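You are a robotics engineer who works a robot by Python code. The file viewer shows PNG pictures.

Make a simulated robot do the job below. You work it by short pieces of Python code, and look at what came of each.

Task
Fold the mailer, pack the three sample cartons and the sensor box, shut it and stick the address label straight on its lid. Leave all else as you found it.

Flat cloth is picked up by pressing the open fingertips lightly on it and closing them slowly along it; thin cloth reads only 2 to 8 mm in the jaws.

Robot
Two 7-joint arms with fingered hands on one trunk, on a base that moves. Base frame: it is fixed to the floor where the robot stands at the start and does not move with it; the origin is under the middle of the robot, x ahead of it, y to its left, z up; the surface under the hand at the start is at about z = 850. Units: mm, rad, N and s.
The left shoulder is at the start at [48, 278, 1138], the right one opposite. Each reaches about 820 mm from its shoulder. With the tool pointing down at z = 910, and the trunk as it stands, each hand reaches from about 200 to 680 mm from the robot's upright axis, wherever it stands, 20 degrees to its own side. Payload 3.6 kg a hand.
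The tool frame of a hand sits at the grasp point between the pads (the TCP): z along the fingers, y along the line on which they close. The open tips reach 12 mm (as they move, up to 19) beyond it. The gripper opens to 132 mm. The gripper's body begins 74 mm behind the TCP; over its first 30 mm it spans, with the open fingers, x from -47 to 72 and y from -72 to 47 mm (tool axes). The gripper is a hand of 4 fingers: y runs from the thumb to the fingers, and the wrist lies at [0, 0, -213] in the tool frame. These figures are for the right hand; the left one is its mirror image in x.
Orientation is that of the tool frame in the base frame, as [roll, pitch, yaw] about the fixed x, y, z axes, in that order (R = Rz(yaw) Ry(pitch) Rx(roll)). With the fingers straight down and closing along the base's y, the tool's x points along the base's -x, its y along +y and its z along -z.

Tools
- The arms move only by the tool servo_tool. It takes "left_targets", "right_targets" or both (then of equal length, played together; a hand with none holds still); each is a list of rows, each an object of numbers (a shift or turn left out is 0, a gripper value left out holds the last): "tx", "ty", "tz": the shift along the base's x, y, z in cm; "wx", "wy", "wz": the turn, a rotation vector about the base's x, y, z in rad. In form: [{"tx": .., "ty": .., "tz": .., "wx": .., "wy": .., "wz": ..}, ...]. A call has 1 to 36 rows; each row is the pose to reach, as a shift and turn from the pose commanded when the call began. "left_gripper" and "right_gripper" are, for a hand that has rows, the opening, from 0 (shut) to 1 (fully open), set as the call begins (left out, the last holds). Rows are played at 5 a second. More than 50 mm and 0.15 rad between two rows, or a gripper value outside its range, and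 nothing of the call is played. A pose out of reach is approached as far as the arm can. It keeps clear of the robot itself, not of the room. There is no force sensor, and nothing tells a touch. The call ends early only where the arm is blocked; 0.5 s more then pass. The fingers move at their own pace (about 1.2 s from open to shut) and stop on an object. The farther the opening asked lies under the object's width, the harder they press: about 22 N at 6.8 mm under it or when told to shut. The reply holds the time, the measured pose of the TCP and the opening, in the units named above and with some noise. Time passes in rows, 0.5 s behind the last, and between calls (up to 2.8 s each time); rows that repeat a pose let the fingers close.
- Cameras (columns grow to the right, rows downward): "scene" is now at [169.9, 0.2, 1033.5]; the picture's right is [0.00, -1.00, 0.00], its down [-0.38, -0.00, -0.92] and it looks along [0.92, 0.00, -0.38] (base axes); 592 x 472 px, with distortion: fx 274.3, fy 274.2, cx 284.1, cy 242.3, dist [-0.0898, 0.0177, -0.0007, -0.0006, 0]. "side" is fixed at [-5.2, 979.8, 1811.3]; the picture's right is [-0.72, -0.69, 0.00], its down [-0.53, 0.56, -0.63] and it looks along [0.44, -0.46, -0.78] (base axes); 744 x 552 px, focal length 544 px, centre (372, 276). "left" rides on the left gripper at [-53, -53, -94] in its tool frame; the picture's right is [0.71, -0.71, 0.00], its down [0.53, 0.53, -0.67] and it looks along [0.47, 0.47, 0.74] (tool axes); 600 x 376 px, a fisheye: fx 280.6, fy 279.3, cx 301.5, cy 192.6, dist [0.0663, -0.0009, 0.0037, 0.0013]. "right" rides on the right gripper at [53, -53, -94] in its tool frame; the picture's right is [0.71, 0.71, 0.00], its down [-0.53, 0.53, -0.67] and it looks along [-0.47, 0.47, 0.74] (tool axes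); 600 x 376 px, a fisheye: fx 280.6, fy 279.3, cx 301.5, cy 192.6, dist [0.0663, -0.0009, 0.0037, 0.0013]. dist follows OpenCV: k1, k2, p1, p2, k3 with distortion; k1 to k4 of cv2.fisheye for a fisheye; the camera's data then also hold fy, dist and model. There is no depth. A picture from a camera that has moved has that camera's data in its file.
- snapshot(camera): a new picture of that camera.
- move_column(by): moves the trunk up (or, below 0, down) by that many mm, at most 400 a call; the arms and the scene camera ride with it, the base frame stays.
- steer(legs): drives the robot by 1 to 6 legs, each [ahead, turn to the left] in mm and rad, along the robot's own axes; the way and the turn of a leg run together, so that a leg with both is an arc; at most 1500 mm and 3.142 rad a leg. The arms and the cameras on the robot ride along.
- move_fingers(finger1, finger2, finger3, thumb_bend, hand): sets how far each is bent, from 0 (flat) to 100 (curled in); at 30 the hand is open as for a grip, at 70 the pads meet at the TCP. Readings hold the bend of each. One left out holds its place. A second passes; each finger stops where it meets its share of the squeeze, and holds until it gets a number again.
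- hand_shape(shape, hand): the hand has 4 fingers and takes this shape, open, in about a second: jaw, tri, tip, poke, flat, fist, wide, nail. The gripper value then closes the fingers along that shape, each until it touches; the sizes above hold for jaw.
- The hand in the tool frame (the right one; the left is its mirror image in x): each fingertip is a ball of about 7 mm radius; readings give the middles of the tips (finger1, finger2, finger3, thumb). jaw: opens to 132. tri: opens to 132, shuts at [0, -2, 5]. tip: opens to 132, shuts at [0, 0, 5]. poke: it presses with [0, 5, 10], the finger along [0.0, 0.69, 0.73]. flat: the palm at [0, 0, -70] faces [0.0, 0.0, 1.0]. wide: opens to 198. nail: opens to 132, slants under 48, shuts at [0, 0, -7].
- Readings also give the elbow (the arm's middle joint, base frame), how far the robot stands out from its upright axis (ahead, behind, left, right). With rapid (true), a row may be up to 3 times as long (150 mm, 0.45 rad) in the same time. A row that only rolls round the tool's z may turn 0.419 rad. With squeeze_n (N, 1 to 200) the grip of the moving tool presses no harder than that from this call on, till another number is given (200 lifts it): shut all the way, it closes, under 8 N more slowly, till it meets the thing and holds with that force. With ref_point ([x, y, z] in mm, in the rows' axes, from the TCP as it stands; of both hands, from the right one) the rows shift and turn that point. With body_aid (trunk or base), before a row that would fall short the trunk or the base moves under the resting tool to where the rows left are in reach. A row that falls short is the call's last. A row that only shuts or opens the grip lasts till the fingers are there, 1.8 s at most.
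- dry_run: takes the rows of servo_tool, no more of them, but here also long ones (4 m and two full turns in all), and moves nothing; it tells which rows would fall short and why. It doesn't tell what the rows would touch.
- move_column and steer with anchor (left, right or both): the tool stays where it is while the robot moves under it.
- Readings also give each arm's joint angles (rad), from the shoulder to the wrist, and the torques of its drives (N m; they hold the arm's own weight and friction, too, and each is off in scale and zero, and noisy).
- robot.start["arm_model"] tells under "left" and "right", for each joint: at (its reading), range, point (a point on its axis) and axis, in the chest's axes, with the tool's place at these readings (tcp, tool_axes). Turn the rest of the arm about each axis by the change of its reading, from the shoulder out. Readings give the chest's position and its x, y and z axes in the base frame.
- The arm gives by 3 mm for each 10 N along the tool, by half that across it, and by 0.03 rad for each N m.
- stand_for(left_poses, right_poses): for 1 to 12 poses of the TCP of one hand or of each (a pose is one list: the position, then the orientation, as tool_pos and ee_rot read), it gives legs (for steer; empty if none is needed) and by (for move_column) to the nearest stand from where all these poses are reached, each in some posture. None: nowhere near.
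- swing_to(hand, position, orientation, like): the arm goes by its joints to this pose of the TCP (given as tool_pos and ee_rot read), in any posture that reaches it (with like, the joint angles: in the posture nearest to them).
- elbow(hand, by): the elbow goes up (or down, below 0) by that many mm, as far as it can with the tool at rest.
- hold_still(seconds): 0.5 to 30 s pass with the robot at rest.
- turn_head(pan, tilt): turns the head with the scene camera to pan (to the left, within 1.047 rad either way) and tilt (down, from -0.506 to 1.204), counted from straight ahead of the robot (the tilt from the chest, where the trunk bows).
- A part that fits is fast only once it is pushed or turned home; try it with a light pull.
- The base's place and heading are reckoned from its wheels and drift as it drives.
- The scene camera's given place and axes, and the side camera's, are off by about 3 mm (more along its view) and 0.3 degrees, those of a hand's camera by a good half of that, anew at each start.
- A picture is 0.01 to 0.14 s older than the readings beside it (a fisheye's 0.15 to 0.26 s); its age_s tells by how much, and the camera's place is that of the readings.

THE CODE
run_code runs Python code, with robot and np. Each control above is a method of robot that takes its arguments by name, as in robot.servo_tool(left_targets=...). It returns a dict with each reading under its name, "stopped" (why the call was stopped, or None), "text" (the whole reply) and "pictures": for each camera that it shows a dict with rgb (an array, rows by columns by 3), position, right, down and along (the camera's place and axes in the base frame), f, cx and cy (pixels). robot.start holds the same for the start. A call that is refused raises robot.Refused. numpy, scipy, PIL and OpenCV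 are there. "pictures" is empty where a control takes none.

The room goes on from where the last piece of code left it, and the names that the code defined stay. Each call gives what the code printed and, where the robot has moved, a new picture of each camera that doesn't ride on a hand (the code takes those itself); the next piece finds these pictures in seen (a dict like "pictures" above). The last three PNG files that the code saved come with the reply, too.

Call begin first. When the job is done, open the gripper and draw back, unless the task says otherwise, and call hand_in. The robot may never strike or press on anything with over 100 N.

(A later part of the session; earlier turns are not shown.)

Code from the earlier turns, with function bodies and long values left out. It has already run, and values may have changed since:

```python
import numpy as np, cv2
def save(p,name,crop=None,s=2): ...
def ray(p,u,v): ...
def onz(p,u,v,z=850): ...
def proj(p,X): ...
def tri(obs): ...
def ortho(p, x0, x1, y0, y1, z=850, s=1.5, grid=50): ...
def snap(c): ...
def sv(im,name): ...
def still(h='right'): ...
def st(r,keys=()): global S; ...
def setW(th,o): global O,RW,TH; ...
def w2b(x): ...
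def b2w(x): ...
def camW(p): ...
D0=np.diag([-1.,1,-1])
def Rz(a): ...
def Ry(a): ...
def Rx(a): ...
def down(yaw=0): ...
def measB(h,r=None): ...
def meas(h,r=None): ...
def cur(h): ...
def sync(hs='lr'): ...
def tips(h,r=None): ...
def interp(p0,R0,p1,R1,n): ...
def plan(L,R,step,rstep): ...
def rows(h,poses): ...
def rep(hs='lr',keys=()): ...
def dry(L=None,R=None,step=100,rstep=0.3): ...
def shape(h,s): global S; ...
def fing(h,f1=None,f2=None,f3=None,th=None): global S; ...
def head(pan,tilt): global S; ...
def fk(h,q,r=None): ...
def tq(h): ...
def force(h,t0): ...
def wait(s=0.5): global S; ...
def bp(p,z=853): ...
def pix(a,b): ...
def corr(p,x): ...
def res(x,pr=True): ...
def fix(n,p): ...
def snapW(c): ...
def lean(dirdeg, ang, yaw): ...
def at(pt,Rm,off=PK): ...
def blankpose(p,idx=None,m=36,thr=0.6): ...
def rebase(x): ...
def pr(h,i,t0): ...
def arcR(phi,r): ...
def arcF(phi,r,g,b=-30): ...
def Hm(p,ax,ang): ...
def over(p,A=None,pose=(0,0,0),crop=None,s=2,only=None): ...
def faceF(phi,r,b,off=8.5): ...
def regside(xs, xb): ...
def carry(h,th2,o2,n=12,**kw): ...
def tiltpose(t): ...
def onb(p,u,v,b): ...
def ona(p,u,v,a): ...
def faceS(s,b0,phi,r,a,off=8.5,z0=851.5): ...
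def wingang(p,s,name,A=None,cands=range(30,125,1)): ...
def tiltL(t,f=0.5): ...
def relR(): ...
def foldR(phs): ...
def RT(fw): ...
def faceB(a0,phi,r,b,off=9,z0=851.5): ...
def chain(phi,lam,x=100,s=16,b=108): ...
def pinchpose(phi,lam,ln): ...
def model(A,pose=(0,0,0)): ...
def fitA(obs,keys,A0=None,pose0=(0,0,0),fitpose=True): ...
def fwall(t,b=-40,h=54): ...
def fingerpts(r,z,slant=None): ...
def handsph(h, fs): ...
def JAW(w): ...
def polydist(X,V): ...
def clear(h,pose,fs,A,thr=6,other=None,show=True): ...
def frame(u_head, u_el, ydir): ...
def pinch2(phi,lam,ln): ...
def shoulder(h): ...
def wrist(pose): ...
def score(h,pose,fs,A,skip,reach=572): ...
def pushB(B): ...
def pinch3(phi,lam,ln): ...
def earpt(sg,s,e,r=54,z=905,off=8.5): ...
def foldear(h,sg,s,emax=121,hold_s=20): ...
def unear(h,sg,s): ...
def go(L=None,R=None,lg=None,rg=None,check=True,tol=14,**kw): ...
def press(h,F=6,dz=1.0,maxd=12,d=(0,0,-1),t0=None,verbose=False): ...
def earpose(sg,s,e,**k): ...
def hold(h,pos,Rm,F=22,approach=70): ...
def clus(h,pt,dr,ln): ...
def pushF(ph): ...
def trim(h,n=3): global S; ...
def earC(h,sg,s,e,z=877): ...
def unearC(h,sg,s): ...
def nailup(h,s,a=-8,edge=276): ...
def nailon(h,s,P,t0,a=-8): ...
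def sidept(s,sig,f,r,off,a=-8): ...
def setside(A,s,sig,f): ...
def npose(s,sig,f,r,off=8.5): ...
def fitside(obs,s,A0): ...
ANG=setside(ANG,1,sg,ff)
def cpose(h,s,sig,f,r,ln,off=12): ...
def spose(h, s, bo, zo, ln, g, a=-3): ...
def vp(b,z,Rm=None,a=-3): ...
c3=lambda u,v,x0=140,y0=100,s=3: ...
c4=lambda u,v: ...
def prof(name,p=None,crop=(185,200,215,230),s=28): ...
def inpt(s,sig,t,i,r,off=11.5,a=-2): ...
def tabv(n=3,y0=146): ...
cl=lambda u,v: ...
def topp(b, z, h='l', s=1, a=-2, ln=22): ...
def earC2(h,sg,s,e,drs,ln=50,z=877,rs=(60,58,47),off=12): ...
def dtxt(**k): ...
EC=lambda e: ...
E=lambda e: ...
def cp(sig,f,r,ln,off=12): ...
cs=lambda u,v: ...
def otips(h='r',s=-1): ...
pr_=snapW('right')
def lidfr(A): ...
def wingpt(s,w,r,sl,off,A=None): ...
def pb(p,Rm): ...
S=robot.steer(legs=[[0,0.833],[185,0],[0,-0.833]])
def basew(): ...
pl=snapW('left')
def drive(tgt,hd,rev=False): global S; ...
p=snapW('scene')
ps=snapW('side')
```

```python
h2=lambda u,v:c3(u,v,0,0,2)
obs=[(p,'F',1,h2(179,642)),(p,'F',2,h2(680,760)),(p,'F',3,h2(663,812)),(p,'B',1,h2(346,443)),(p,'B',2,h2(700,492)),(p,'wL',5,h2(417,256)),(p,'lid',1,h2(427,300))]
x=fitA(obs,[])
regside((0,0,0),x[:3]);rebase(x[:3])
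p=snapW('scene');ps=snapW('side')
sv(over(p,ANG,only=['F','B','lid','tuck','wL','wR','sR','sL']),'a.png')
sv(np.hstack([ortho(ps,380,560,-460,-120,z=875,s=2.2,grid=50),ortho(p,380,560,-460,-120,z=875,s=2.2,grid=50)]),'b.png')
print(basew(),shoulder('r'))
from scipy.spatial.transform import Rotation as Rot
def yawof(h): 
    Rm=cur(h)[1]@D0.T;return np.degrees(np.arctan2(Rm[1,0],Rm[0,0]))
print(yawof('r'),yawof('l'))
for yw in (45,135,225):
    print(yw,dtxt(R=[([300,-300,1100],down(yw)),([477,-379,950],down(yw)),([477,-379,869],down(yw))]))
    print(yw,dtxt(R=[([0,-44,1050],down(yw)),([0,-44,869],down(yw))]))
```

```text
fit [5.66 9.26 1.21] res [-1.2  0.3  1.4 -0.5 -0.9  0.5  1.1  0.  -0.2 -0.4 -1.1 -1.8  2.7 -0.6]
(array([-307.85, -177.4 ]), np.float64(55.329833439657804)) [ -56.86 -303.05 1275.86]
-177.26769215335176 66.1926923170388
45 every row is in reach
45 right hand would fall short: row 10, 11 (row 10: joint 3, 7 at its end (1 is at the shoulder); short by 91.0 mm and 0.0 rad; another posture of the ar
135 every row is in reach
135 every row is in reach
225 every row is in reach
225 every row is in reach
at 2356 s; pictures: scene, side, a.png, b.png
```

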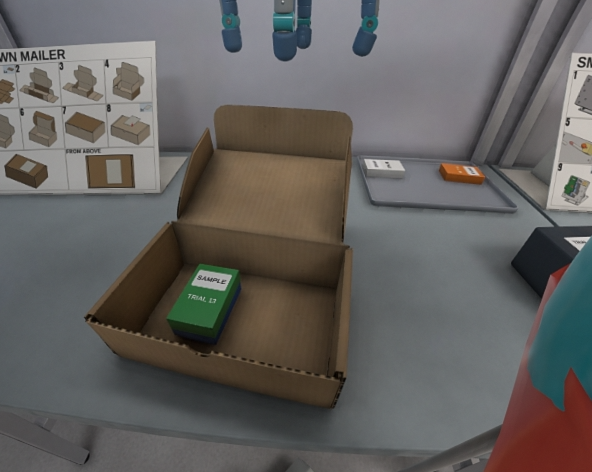

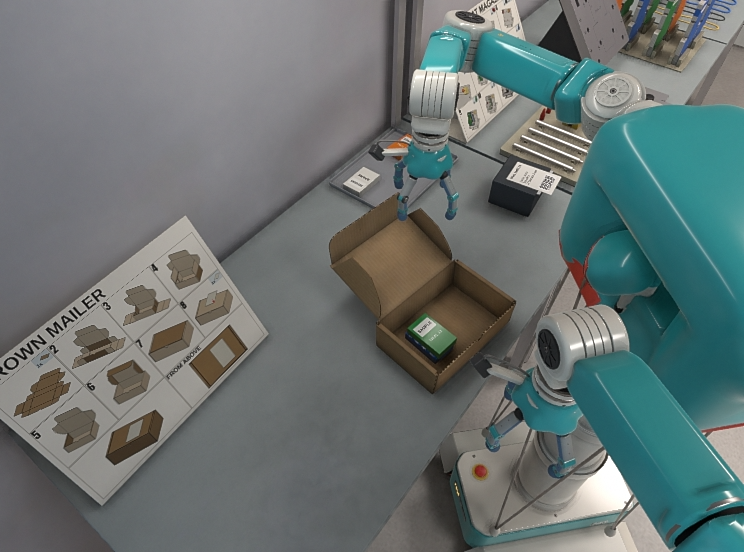

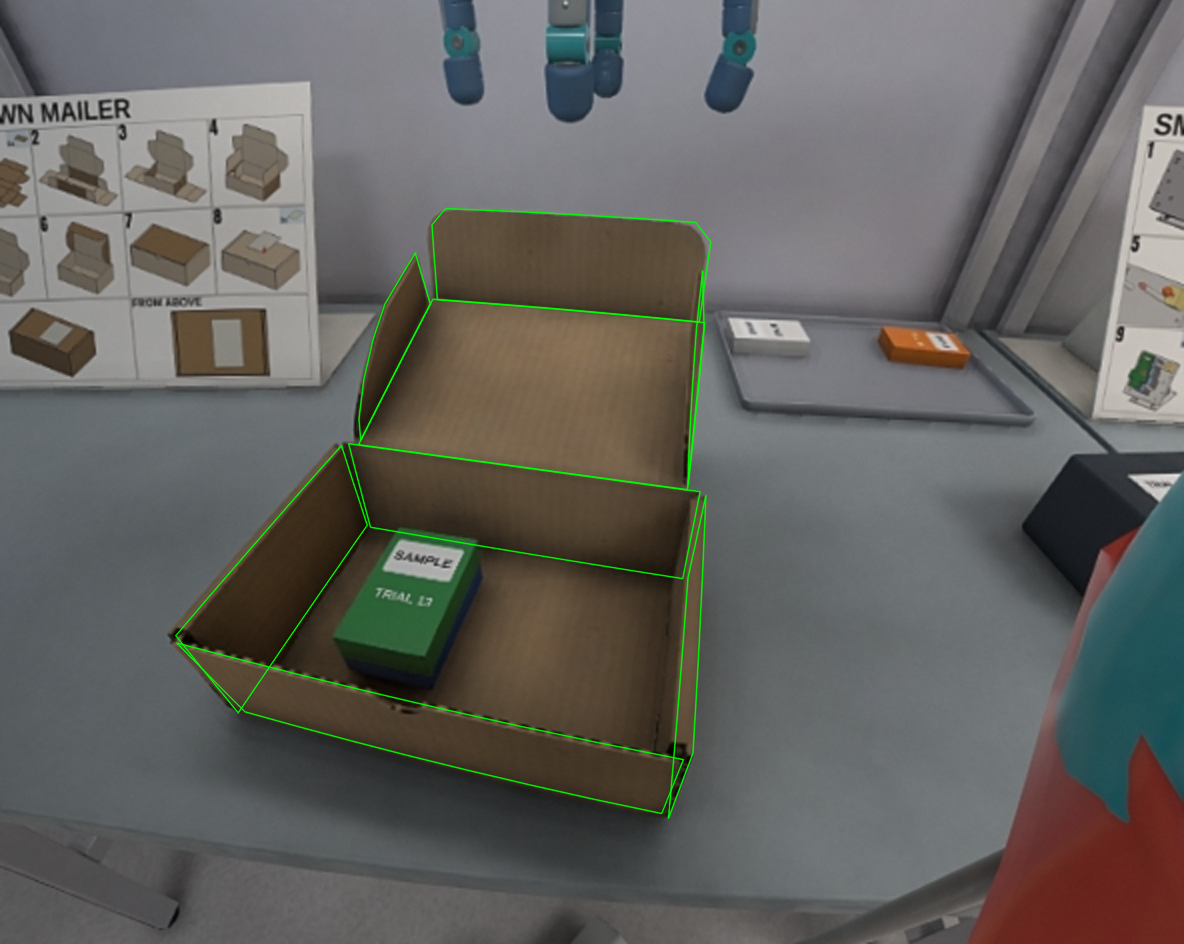

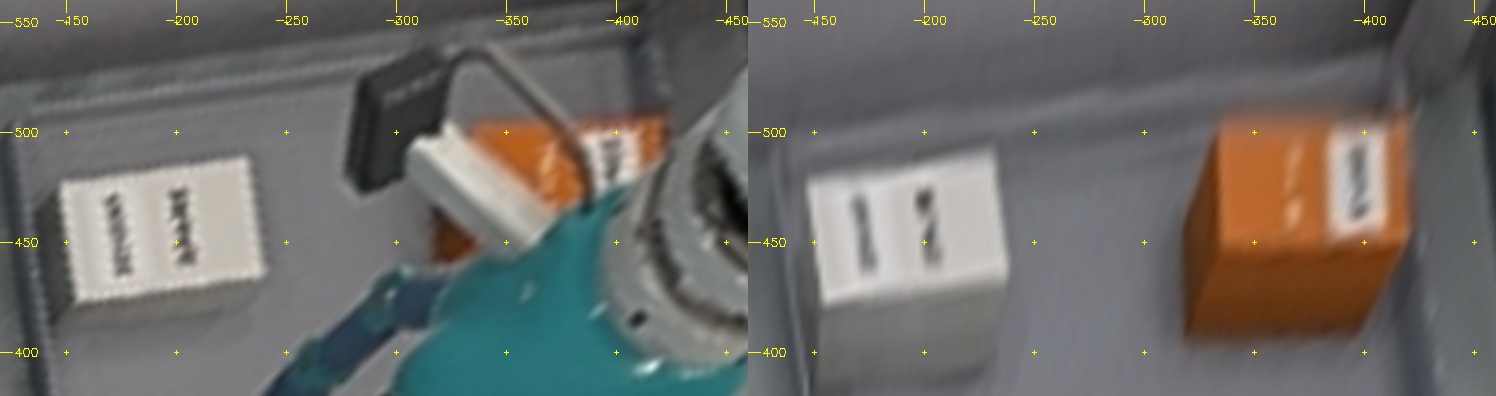

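```python
go(R=[([250,-220,1120],down(215)),([420,-215,1000],down(232))],rg=0.78,step=25,hold=2)
go(R=([445,-200,960],down(232)),step=15,hold=3)
pw=snapW('right');save(pw,'a.png')
go(R=([465,-375,960],down(227)),step=20,hold=3)
po=snapW('right');save(po,'b.png')
sv(np.hstack([ortho(pw,390,560,-270,-110,z=875,s=4,grid=25),ortho(po,390,560,-460,-300,z=878,s=4,grid=25)]),'c.png')
```

```text
r [ 421.3 -214.5 1000.9] err [1.3 0.5 0.9] rerr [0.1 0.  0.1] w 101.4 q [ 0.63  1.62 -0.89  1.44 -1.43  1.29 -1.54]
  r [ 445.8 -199.3  961. ] err [0.8 0.7 1. ] rerr [0.1 0.  0.1] w 101.4 q [ 0.67  1.46 -0.92  1.23 -1.5   1.29 -1.61]
  r [ 466.5 -374.   960. ] err [1.5 1.  0. ] rerr [0.2 0.  0.3] w 101.4 q [ 0.3   1.71 -0.88  1.13 -1.14  1.1  -1.96]
at 2366 s; pictures: scene, side, a.png, b.png, c.png
```

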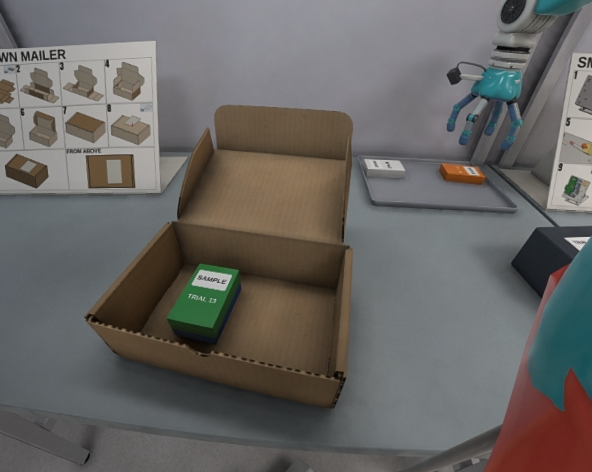

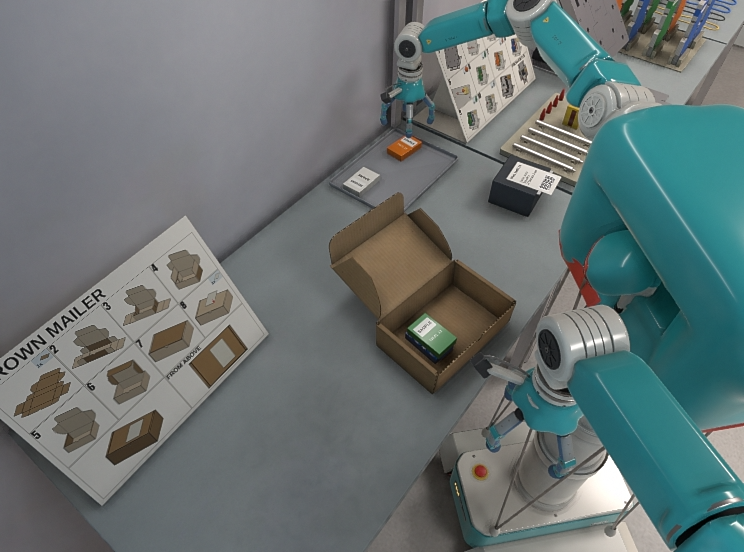

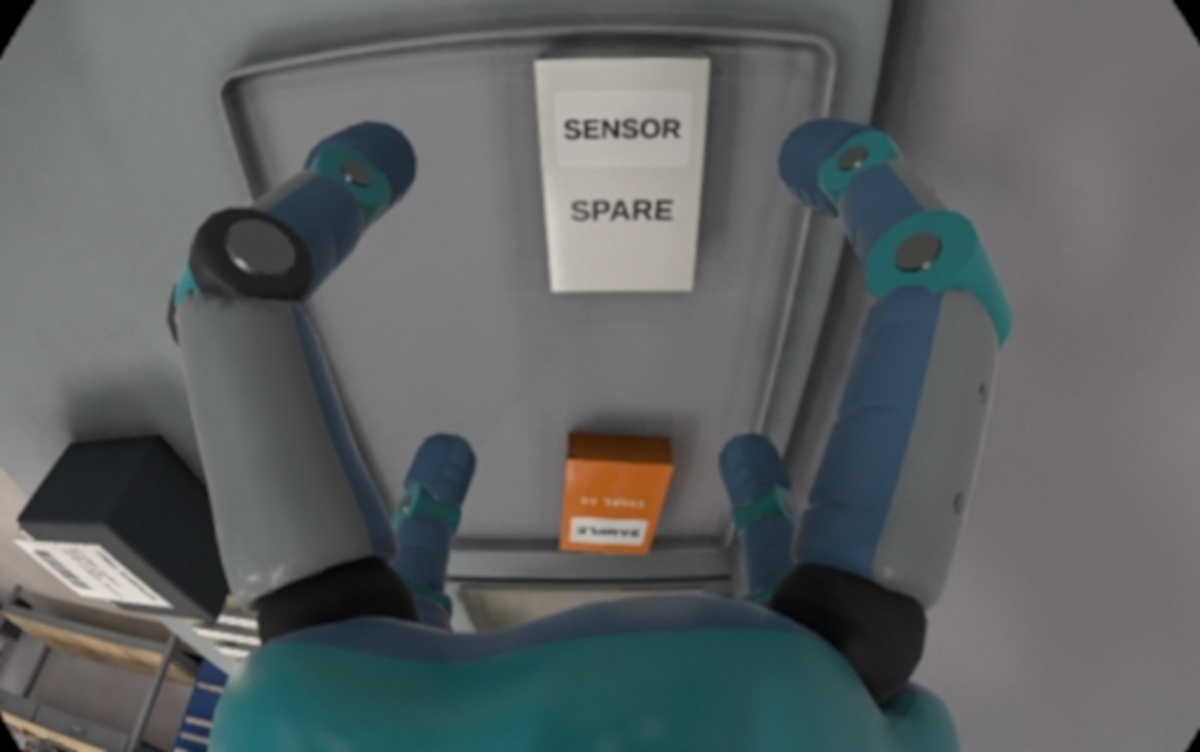

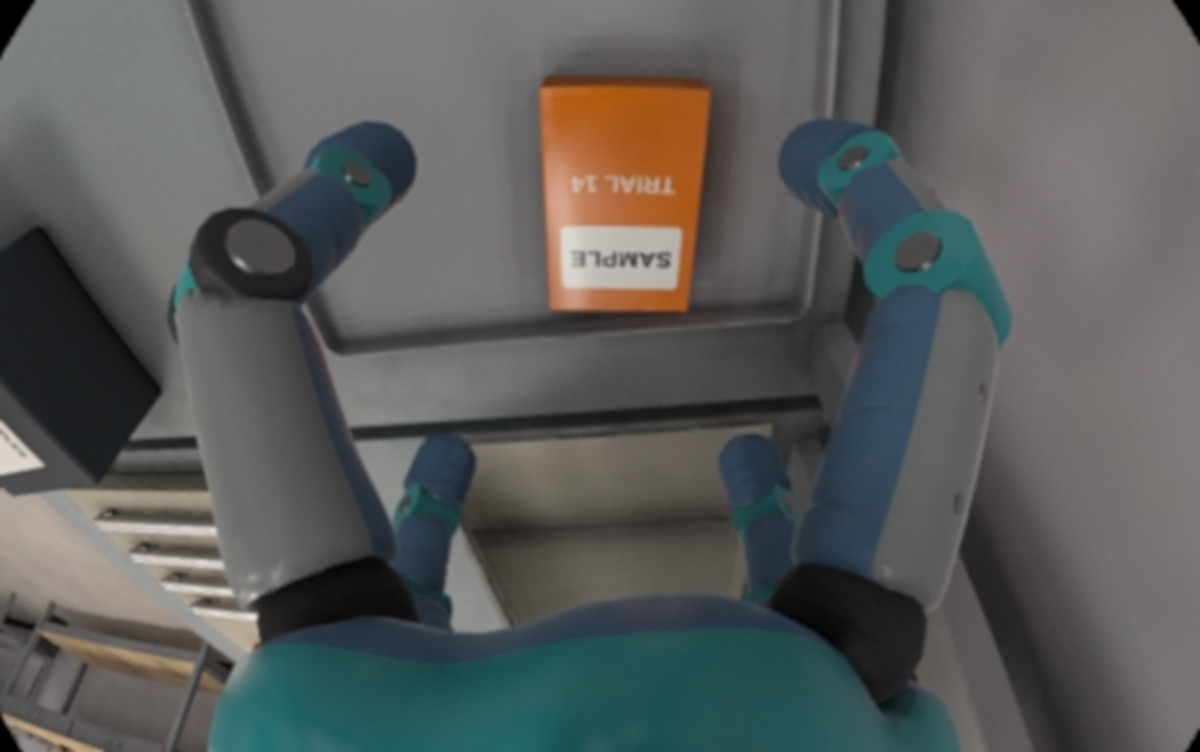

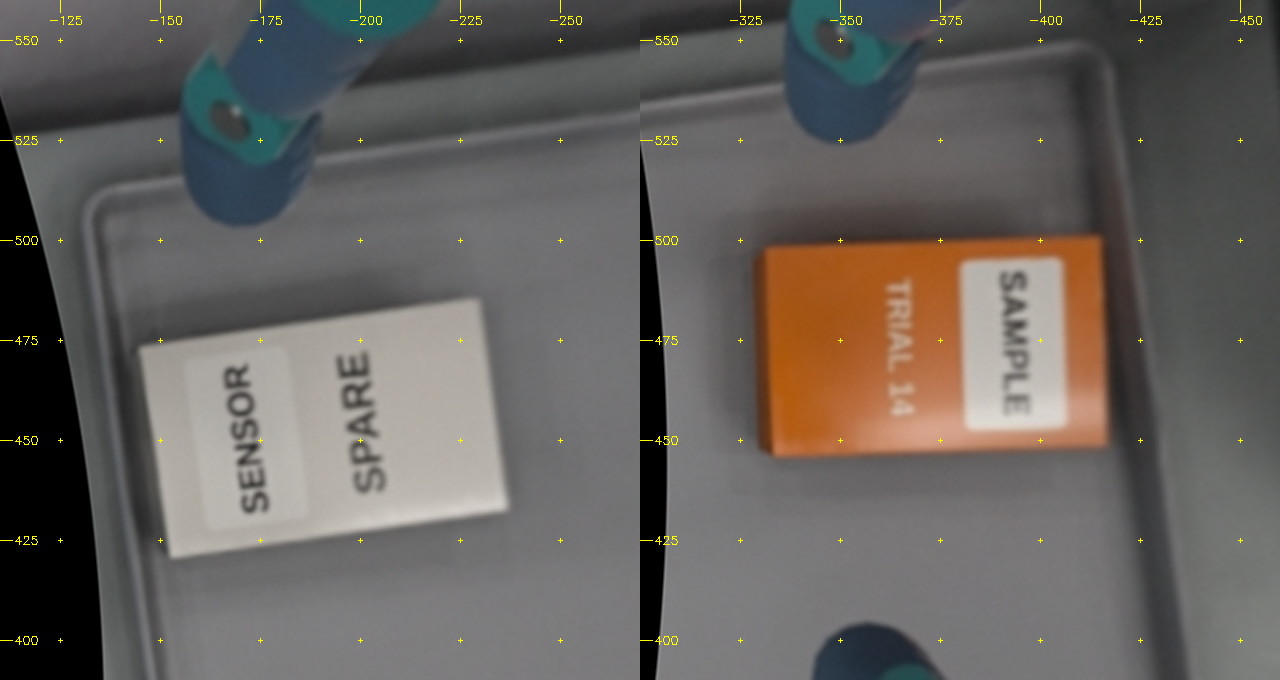

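```python
for a,b in (((567,462),(709,88)),((673,465),(709,88)),((567,462),(540,87)),((560,550),(550,310)),((650,553),(689,311))):
    print(tri([(pw,*h2(*a)),(po,*h2(*b))]))
print('orange bottom',tri([(pw,*h2(570,434)),(po,*h2(546,77))]),tri([(pw,*h2(669,437)),(po,*h2(703,79))]))
ps=snapW('side');save(ps,'a.png',crop=(335,125,435,205),s=11)
p=snapW('scene');save(p,'b.png',crop=(350,145,500,205),s=8)
```

```text
(array([ 470.14, -323.57,  893.08]), [24.6, 24.6])
(array([ 499.25, -331.28,  875.24]), [0.8, 0.8])
(array([ 446.53, -333.39,  876.87]), [0.5, 0.5])
(array([ 448.99, -418.07,  876.18]), [0.5, 0.5])
(array([ 503.78, -417.18,  874.84]), [1.1, 1.1])
orange bottom (array([ 447.04, -333.9 ,  857.38]), [0.8, 0.8]) (array([ 499.98, -332.36,  854.95]), [0.1, 0.1])
at 2366 s; pictures: a.png, b.png
```

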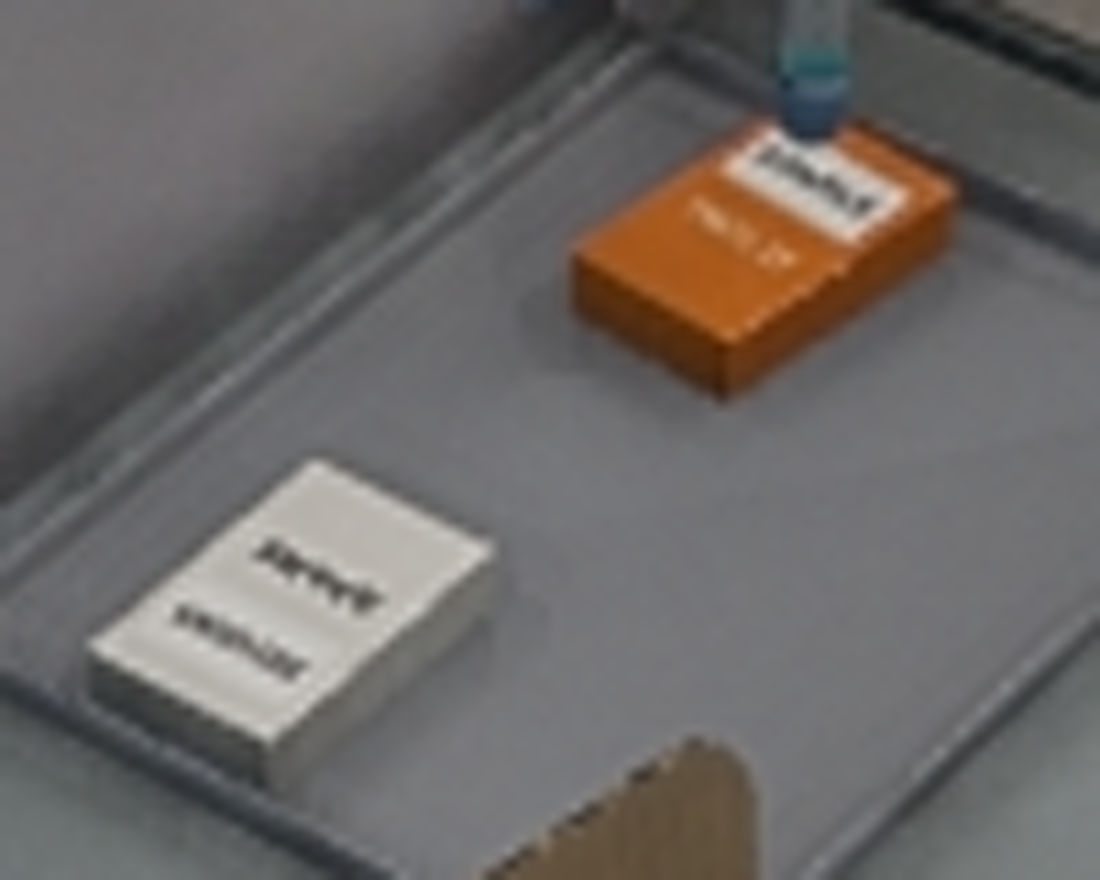

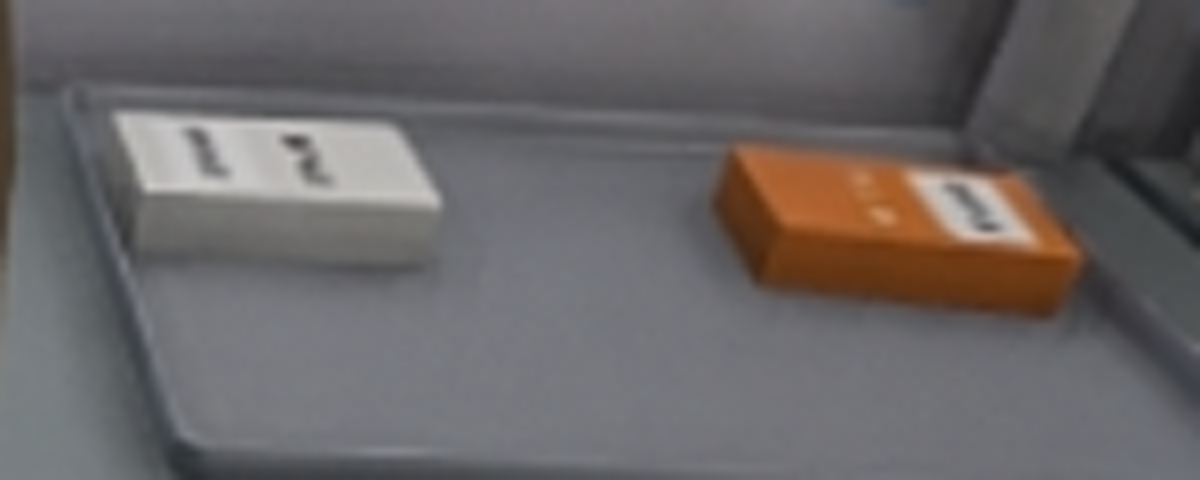

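```python
go(R=([473,-373,905],down(227)),rg=0.73,step=12,hold=3)
po2=snapW('right');sv(ortho(po2,390,560,-460,-300,z=876,s=4,grid=25),'a.png')
T=tips('r');print(T,T.mean(0))
```

```text
r [ 472.8 -371.2  904.4] err [-0.2  1.8 -0.6] rerr [ 0.1 -0.   0.3] w 94.1 q [ 0.32  1.55 -0.91  0.99 -1.21  1.07 -2.  ]
[[ 509.52 -331.84  900.41]
 [ 512.46 -408.5   899.41]
 [ 435.7  -410.81  898.89]
 [ 432.25 -333.81  899.59]] [ 472.48 -371.24  899.57]
at 2367 s; pictures: scene, side, a.png
```

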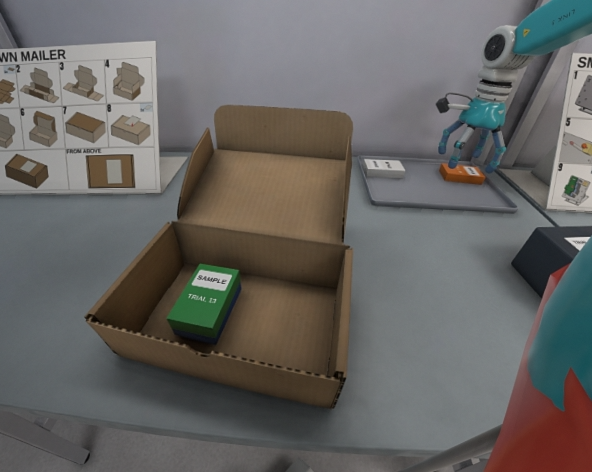

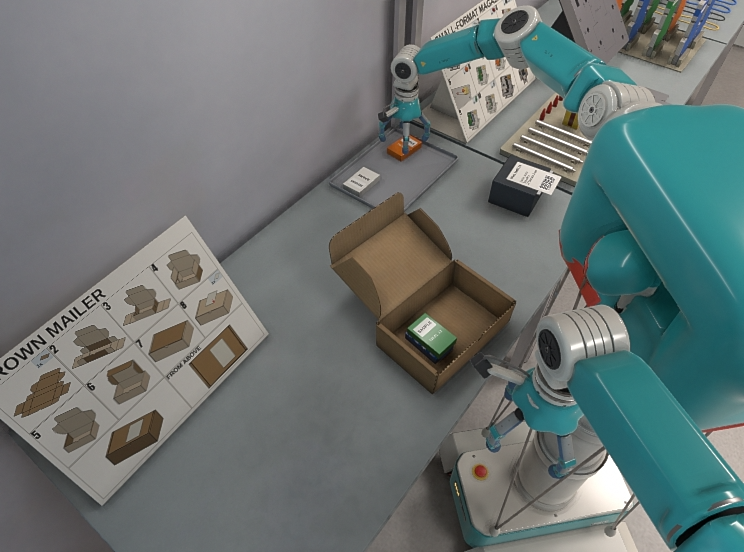

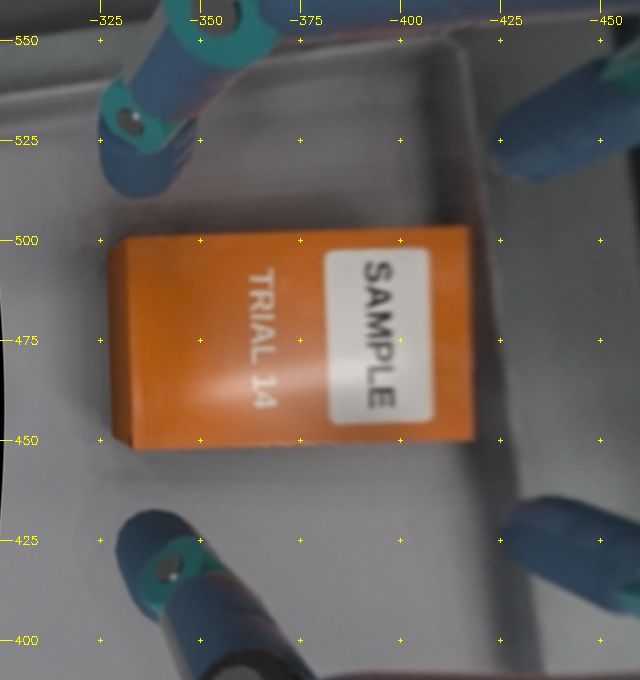

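```python
go(R=([475.6,-373.8,890],down(226.8)),step=8,hold=2,quiet=True)
go(R=([475.6,-373.8,870.5],down(226.8)),step=6,hold=2)
go(R=(None,None),rg=0,squeeze_n=10,hold=10)
go(R=([475.6,-373.8,895],down(226.8)),step=6,hold=1,quiet=True)
go(R=([440,-350,990],down(226.8)),step=20,hold=1)
save(snapW('right'),'a.png')
way=[([280,-280,1040],down(180)),([60,-220,1020],down(150)),([0,-120,1010],down(138)),([0,-44,1000],down(135))]
for q in way+[([2,-44,869],down(135))]: clear('r',(np.array(q[0],float),q[1]),JAW(0.72),ANG,25)
print(dtxt(R=way+[([2,-44,869],down(135))]))
go(R=way,step=25,hold=2)
pr_=snapW('right');save(pr_,'b.png')
```

```text
r [ 477.3 -371.3  870.5] err [1.7 2.5 0. ] rerr [ 0.1 -0.1 -0.2] w 94.1 q [ 0.34  1.45 -0.92  0.87 -1.24  1.05 -2.04]
  r [ 477.2 -371.4  870.3] err [ 1.6  2.4 -0.2] rerr [ 0.1 -0.1 -0.2] w 75.0 q [ 0.34  1.45 -0.92  0.87 -1.24  1.05 -2.04]
  r [ 440.2 -347.8  988.9] err [ 0.2  2.2 -1.1] rerr [ 0.1 -0.1 -0.2] w 74.7 q [ 0.34  1.83 -0.93  1.35 -1.13  1.07 -1.82]
    {}
    {}
    {}
    {}
    {'thtip/base': 4.0, 'f2tip/base': 4.0, 'f3tip/base': 4.0, 'f1tip/base': 4.0, 'thtip/table': 7.0, 'f2tip/table': 7.0, 'f3tip/table': 7.0, 'f1tip/table': 7.0, 'f1/iR': 14.3, 'f2/iR': 14.3, 'f1/eBR': 17.4, 'f2/eFR': 17.9, 'f2tip/iR': 17.9, 'f1tip/iR': 17.9, 'f3/base': 19.3, 'f1/base': 19.3, 'f2/base': 19.3, 'th/base': 19.3, 'f1/tR': 19.3, 'f2/tR': 19.3, 'f1tip/eBR': 21.0, 'f2tip/eFR': 21.5, 'f3/table': 22.3, 'f1/table': 22.3, 'f2/table': 22.3, 'th/table': 22.3, 'f1/sR': 22.8, 'f2/sR': 22.8, 'cam/lid': 23.6, 'f1/B': 24.9, 'th/B': 24.9}
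right hand would fall short: row 5, 6, 7, 8, 9, 10, 11 (row 5: joint 1, 4 at its end (1 is at the shoulder); short by 11.0 mm and 0.017 rad; another p
Traceback (most recent call last):
  File "code200", line 10, in <module>
    go(R=way,step=25,hold=2)
    ~~^^^^^^^^^^^^^^^^^^^^^^
  File "code76", line 8, in go
    if 'fall short' in t: raise RuntimeError(t)
                          ^^^^^^^^^^^^^^^^^^^^^
RuntimeError: right hand would fall short: row 8, 9, 10, 11, 12, 13 (row 8: joint 1, 4 at its end (1 is at the shoulder); short by 29.0 mm and 0.07 rad; another posture of the arm reaches the last pose; with body_aid the robot looks for a place from which the rows are in reach)
right fingertips at the last pose, as now bent (base frame): [[344.0, 355.0, 995.0], [284.0, 356.0, 995.0], [284.0, 417.0, 995.0], [348.0, 418.0, 995.0]]
at 2376 s; pictures: scene, side, a.png
```

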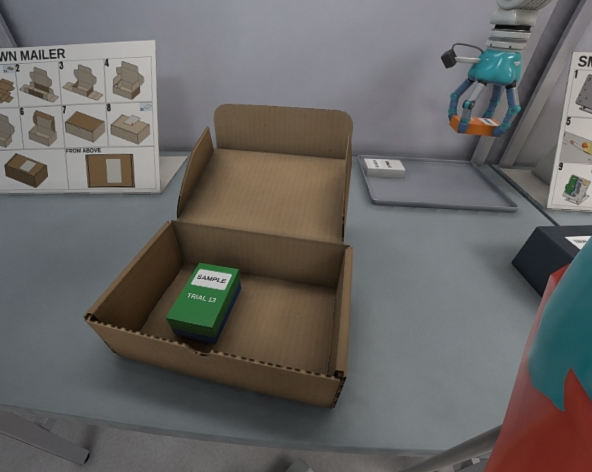

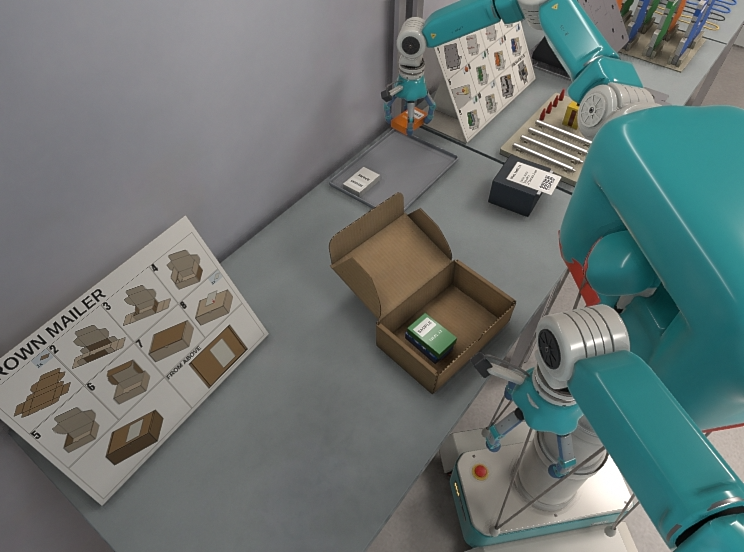

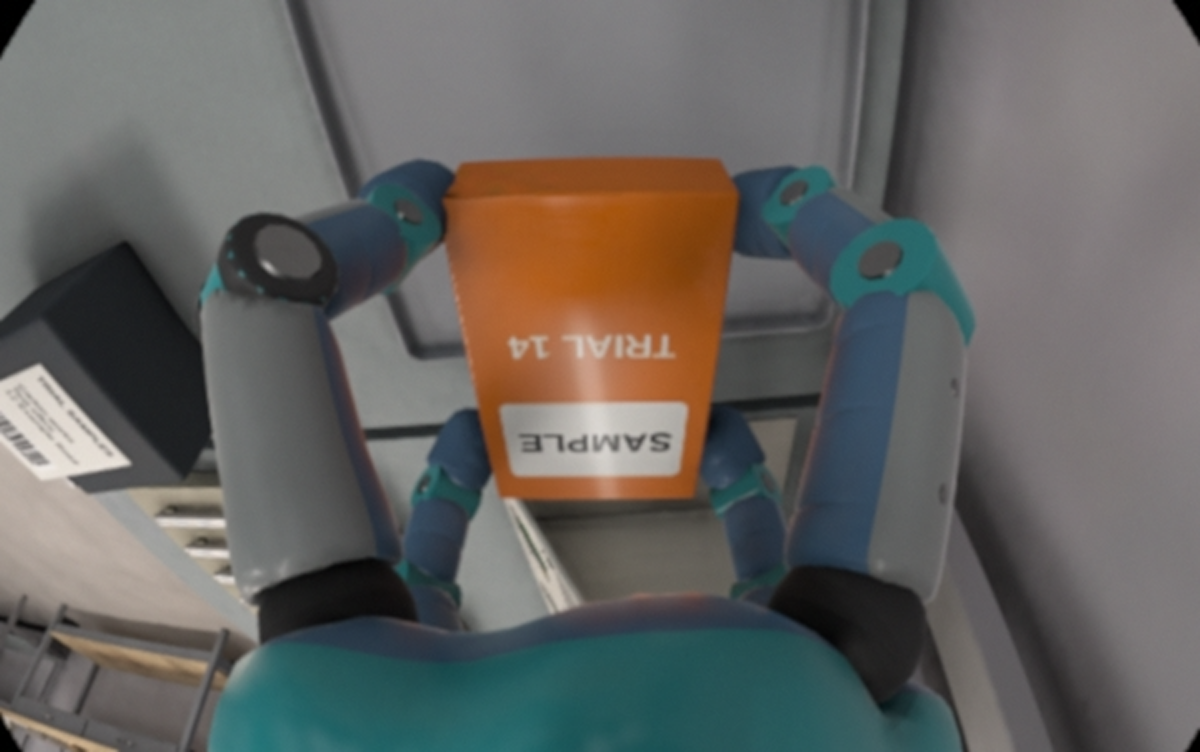

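```python
way=[([360,-260,1110],down(210)),([160,-60,1110],down(165)),([15,-30,1080],down(140)),([2,-44,1000],down(135))]
for q in way: clear('r',(np.array(q[0],float),q[1]),JAW(0.72),ANG,40)
print(dtxt(R=way+[([2,-44,869],down(135))]))
go(R=way,step=25,hold=2)
pr_=snapW('right');sv(over(pr_,ANG,only=['base','F','B','iL','iR']),'b.png')
save(snapW('scene'),'a.png')
```

```text
{}
    {}
    {}
    {}
every row is in reach
  r [   1.1  -43.2 1000.8] err [-0.9  0.8  0.8] rerr [-0.1  0.2  0.1] w 74.5 q [ 1.02  0.9  -1.13  2.39 -1.83  1.66  1.81]
at 2383 s; pictures: scene, side, b.png, a.png
```

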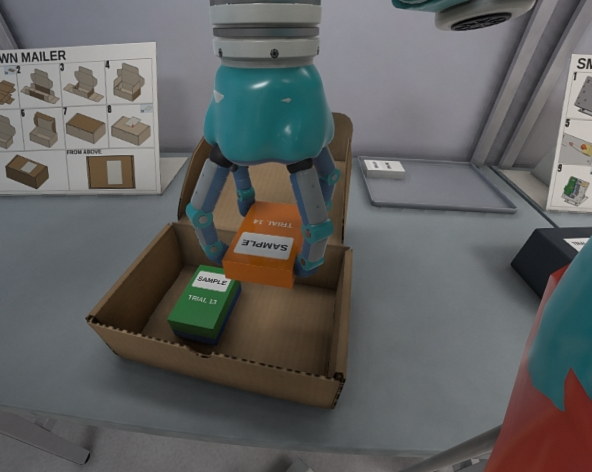

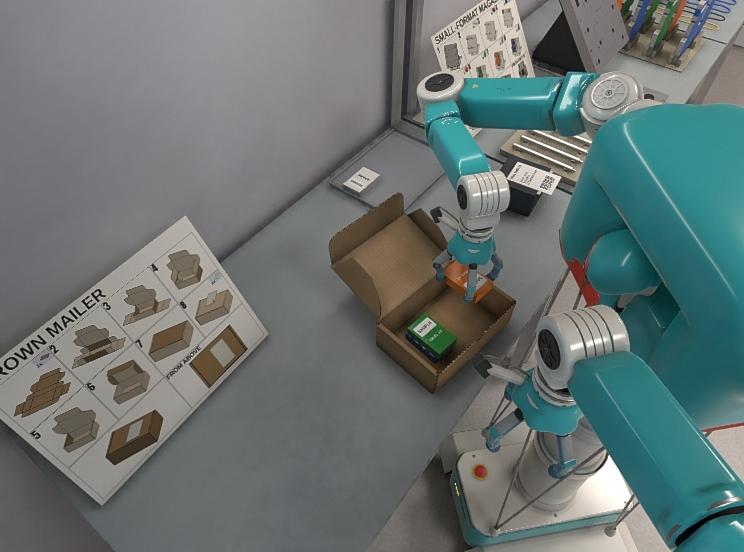

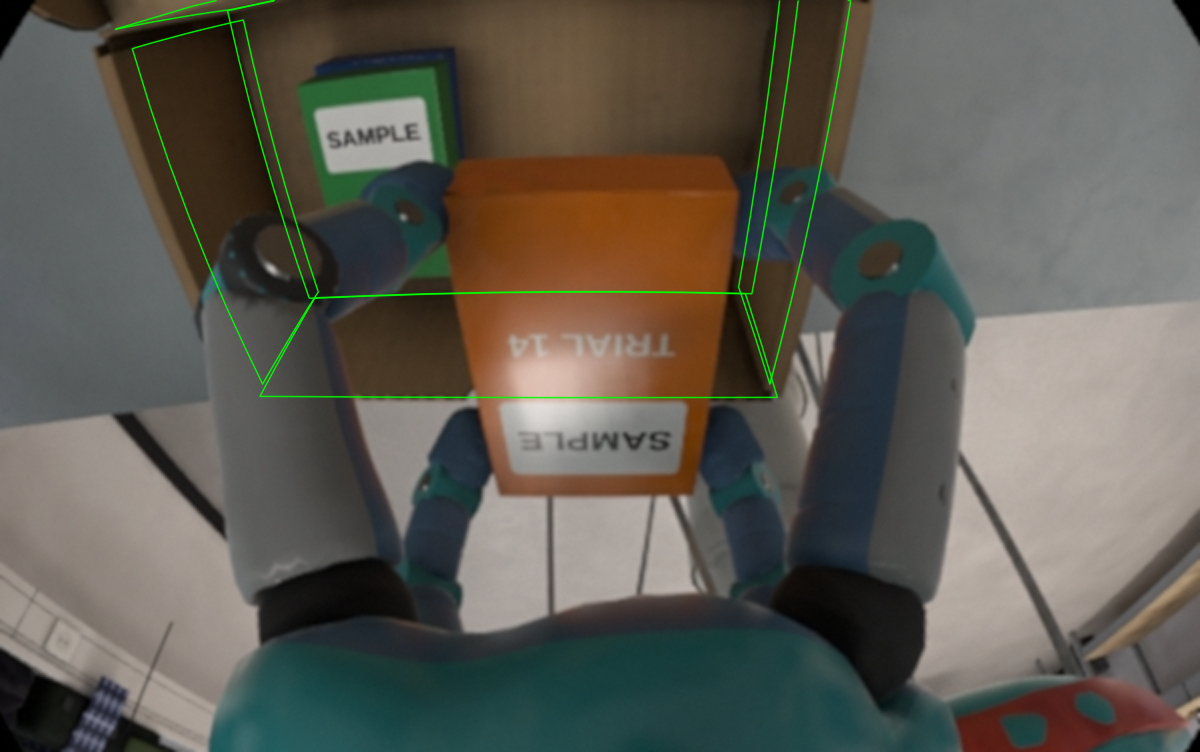

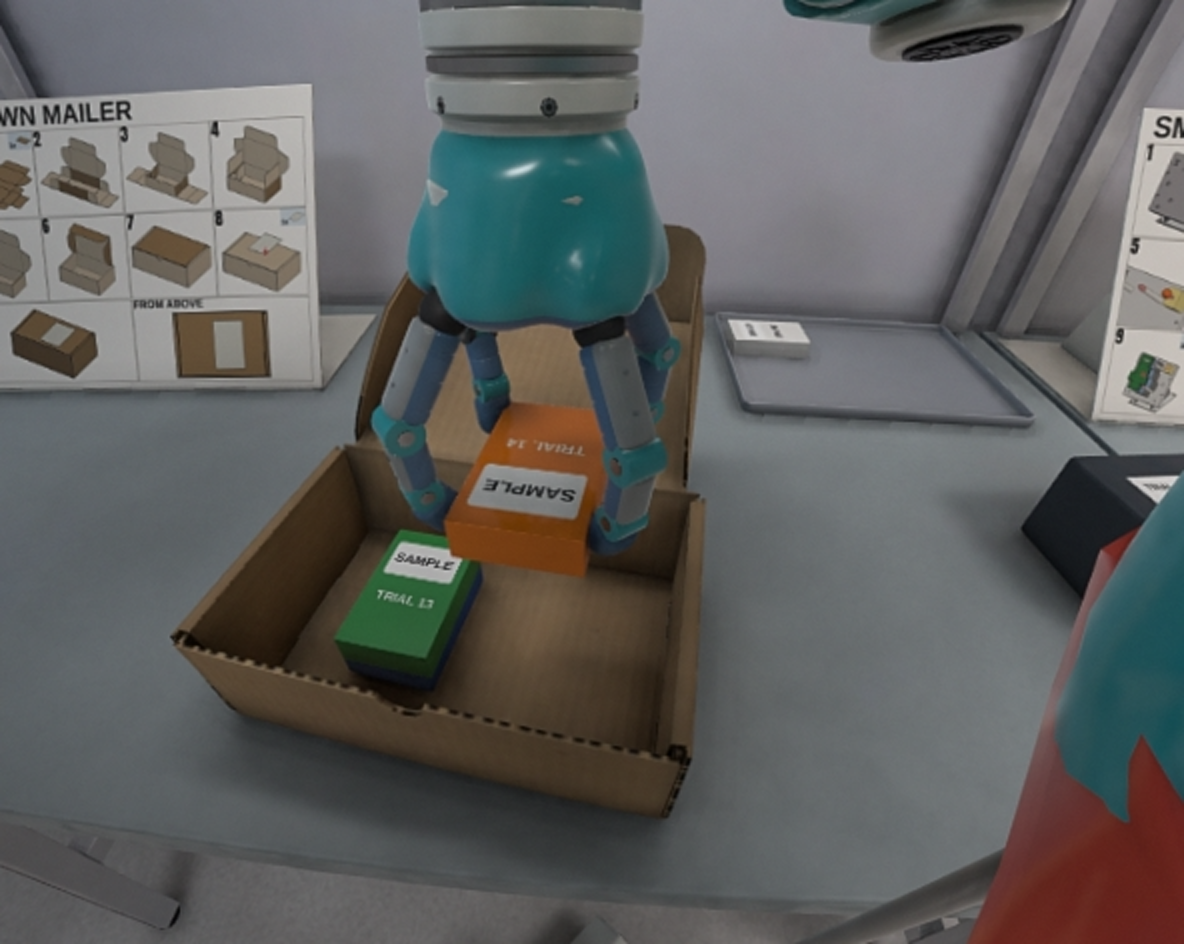

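```python
go(R=([8,-44,885],down(135)),step=14,hold=2)
go(R=([8,-44,868.3],down(135)),step=3,hold=2)
go(R=(None,None),rg=0.72,hold=6)
save(snapW('right'),'a.png')
go(R=([6,-44,1000],down(135)),step=15,hold=1)
pa=snapW('right');save(pa,'b.png')
go(R=[way[2],way[1],([360,-200,1110],down(215)),([445,-195,980],down(232))],step=25,hold=1,quiet=True)
go(R=([452,-195,905],down(233)),rg=0.73,step=12,hold=3)
pw2=snapW('right');sv(np.hstack([ortho(pw2,390,550,-270,-110,z=876,s=4,grid=25),ortho(pa,-80,80,-100,100,z=875,s=4,grid=25)]),'c.png')
```

```text
r [  8.7 -42.6 885.7] err [0.7 1.4 0.7] rerr [-0.1  0.2  0.1] w 74.0 q [ 0.84  0.85 -1.31  2.21 -2.15  1.49  1.69]
  r [  9.8 -43.4 869.9] err [1.8 0.6 1.6] rerr [-0.1  0.2  0.1] w 74.0 q [ 0.82  0.84 -1.33  2.18 -2.18  1.46  1.67]
  r [  9.2 -43.4 869.2] err [1.2 0.6 0.9] rerr [-0.1  0.2  0.1] w 96.1 q [ 0.82  0.84 -1.33  2.17 -2.18  1.46  1.67]
  r [  7.2 -44.  998.6] err [ 1.2  0.  -1.4] rerr [-0.1  0.2  0.1] w 96.1 q [ 1.03  0.93 -1.13  2.39 -1.82  1.65  1.8 ]
  r [ 451.7 -194.1  905.1] err [-0.3  0.9  0.1] rerr [-0.3  0.1  0.1] w 96.0 q [ 0.63  1.32 -0.9   1.08 -1.57  1.24 -1.69]
at 2401 s; pictures: scene, side, a.png, b.png, c.png
```

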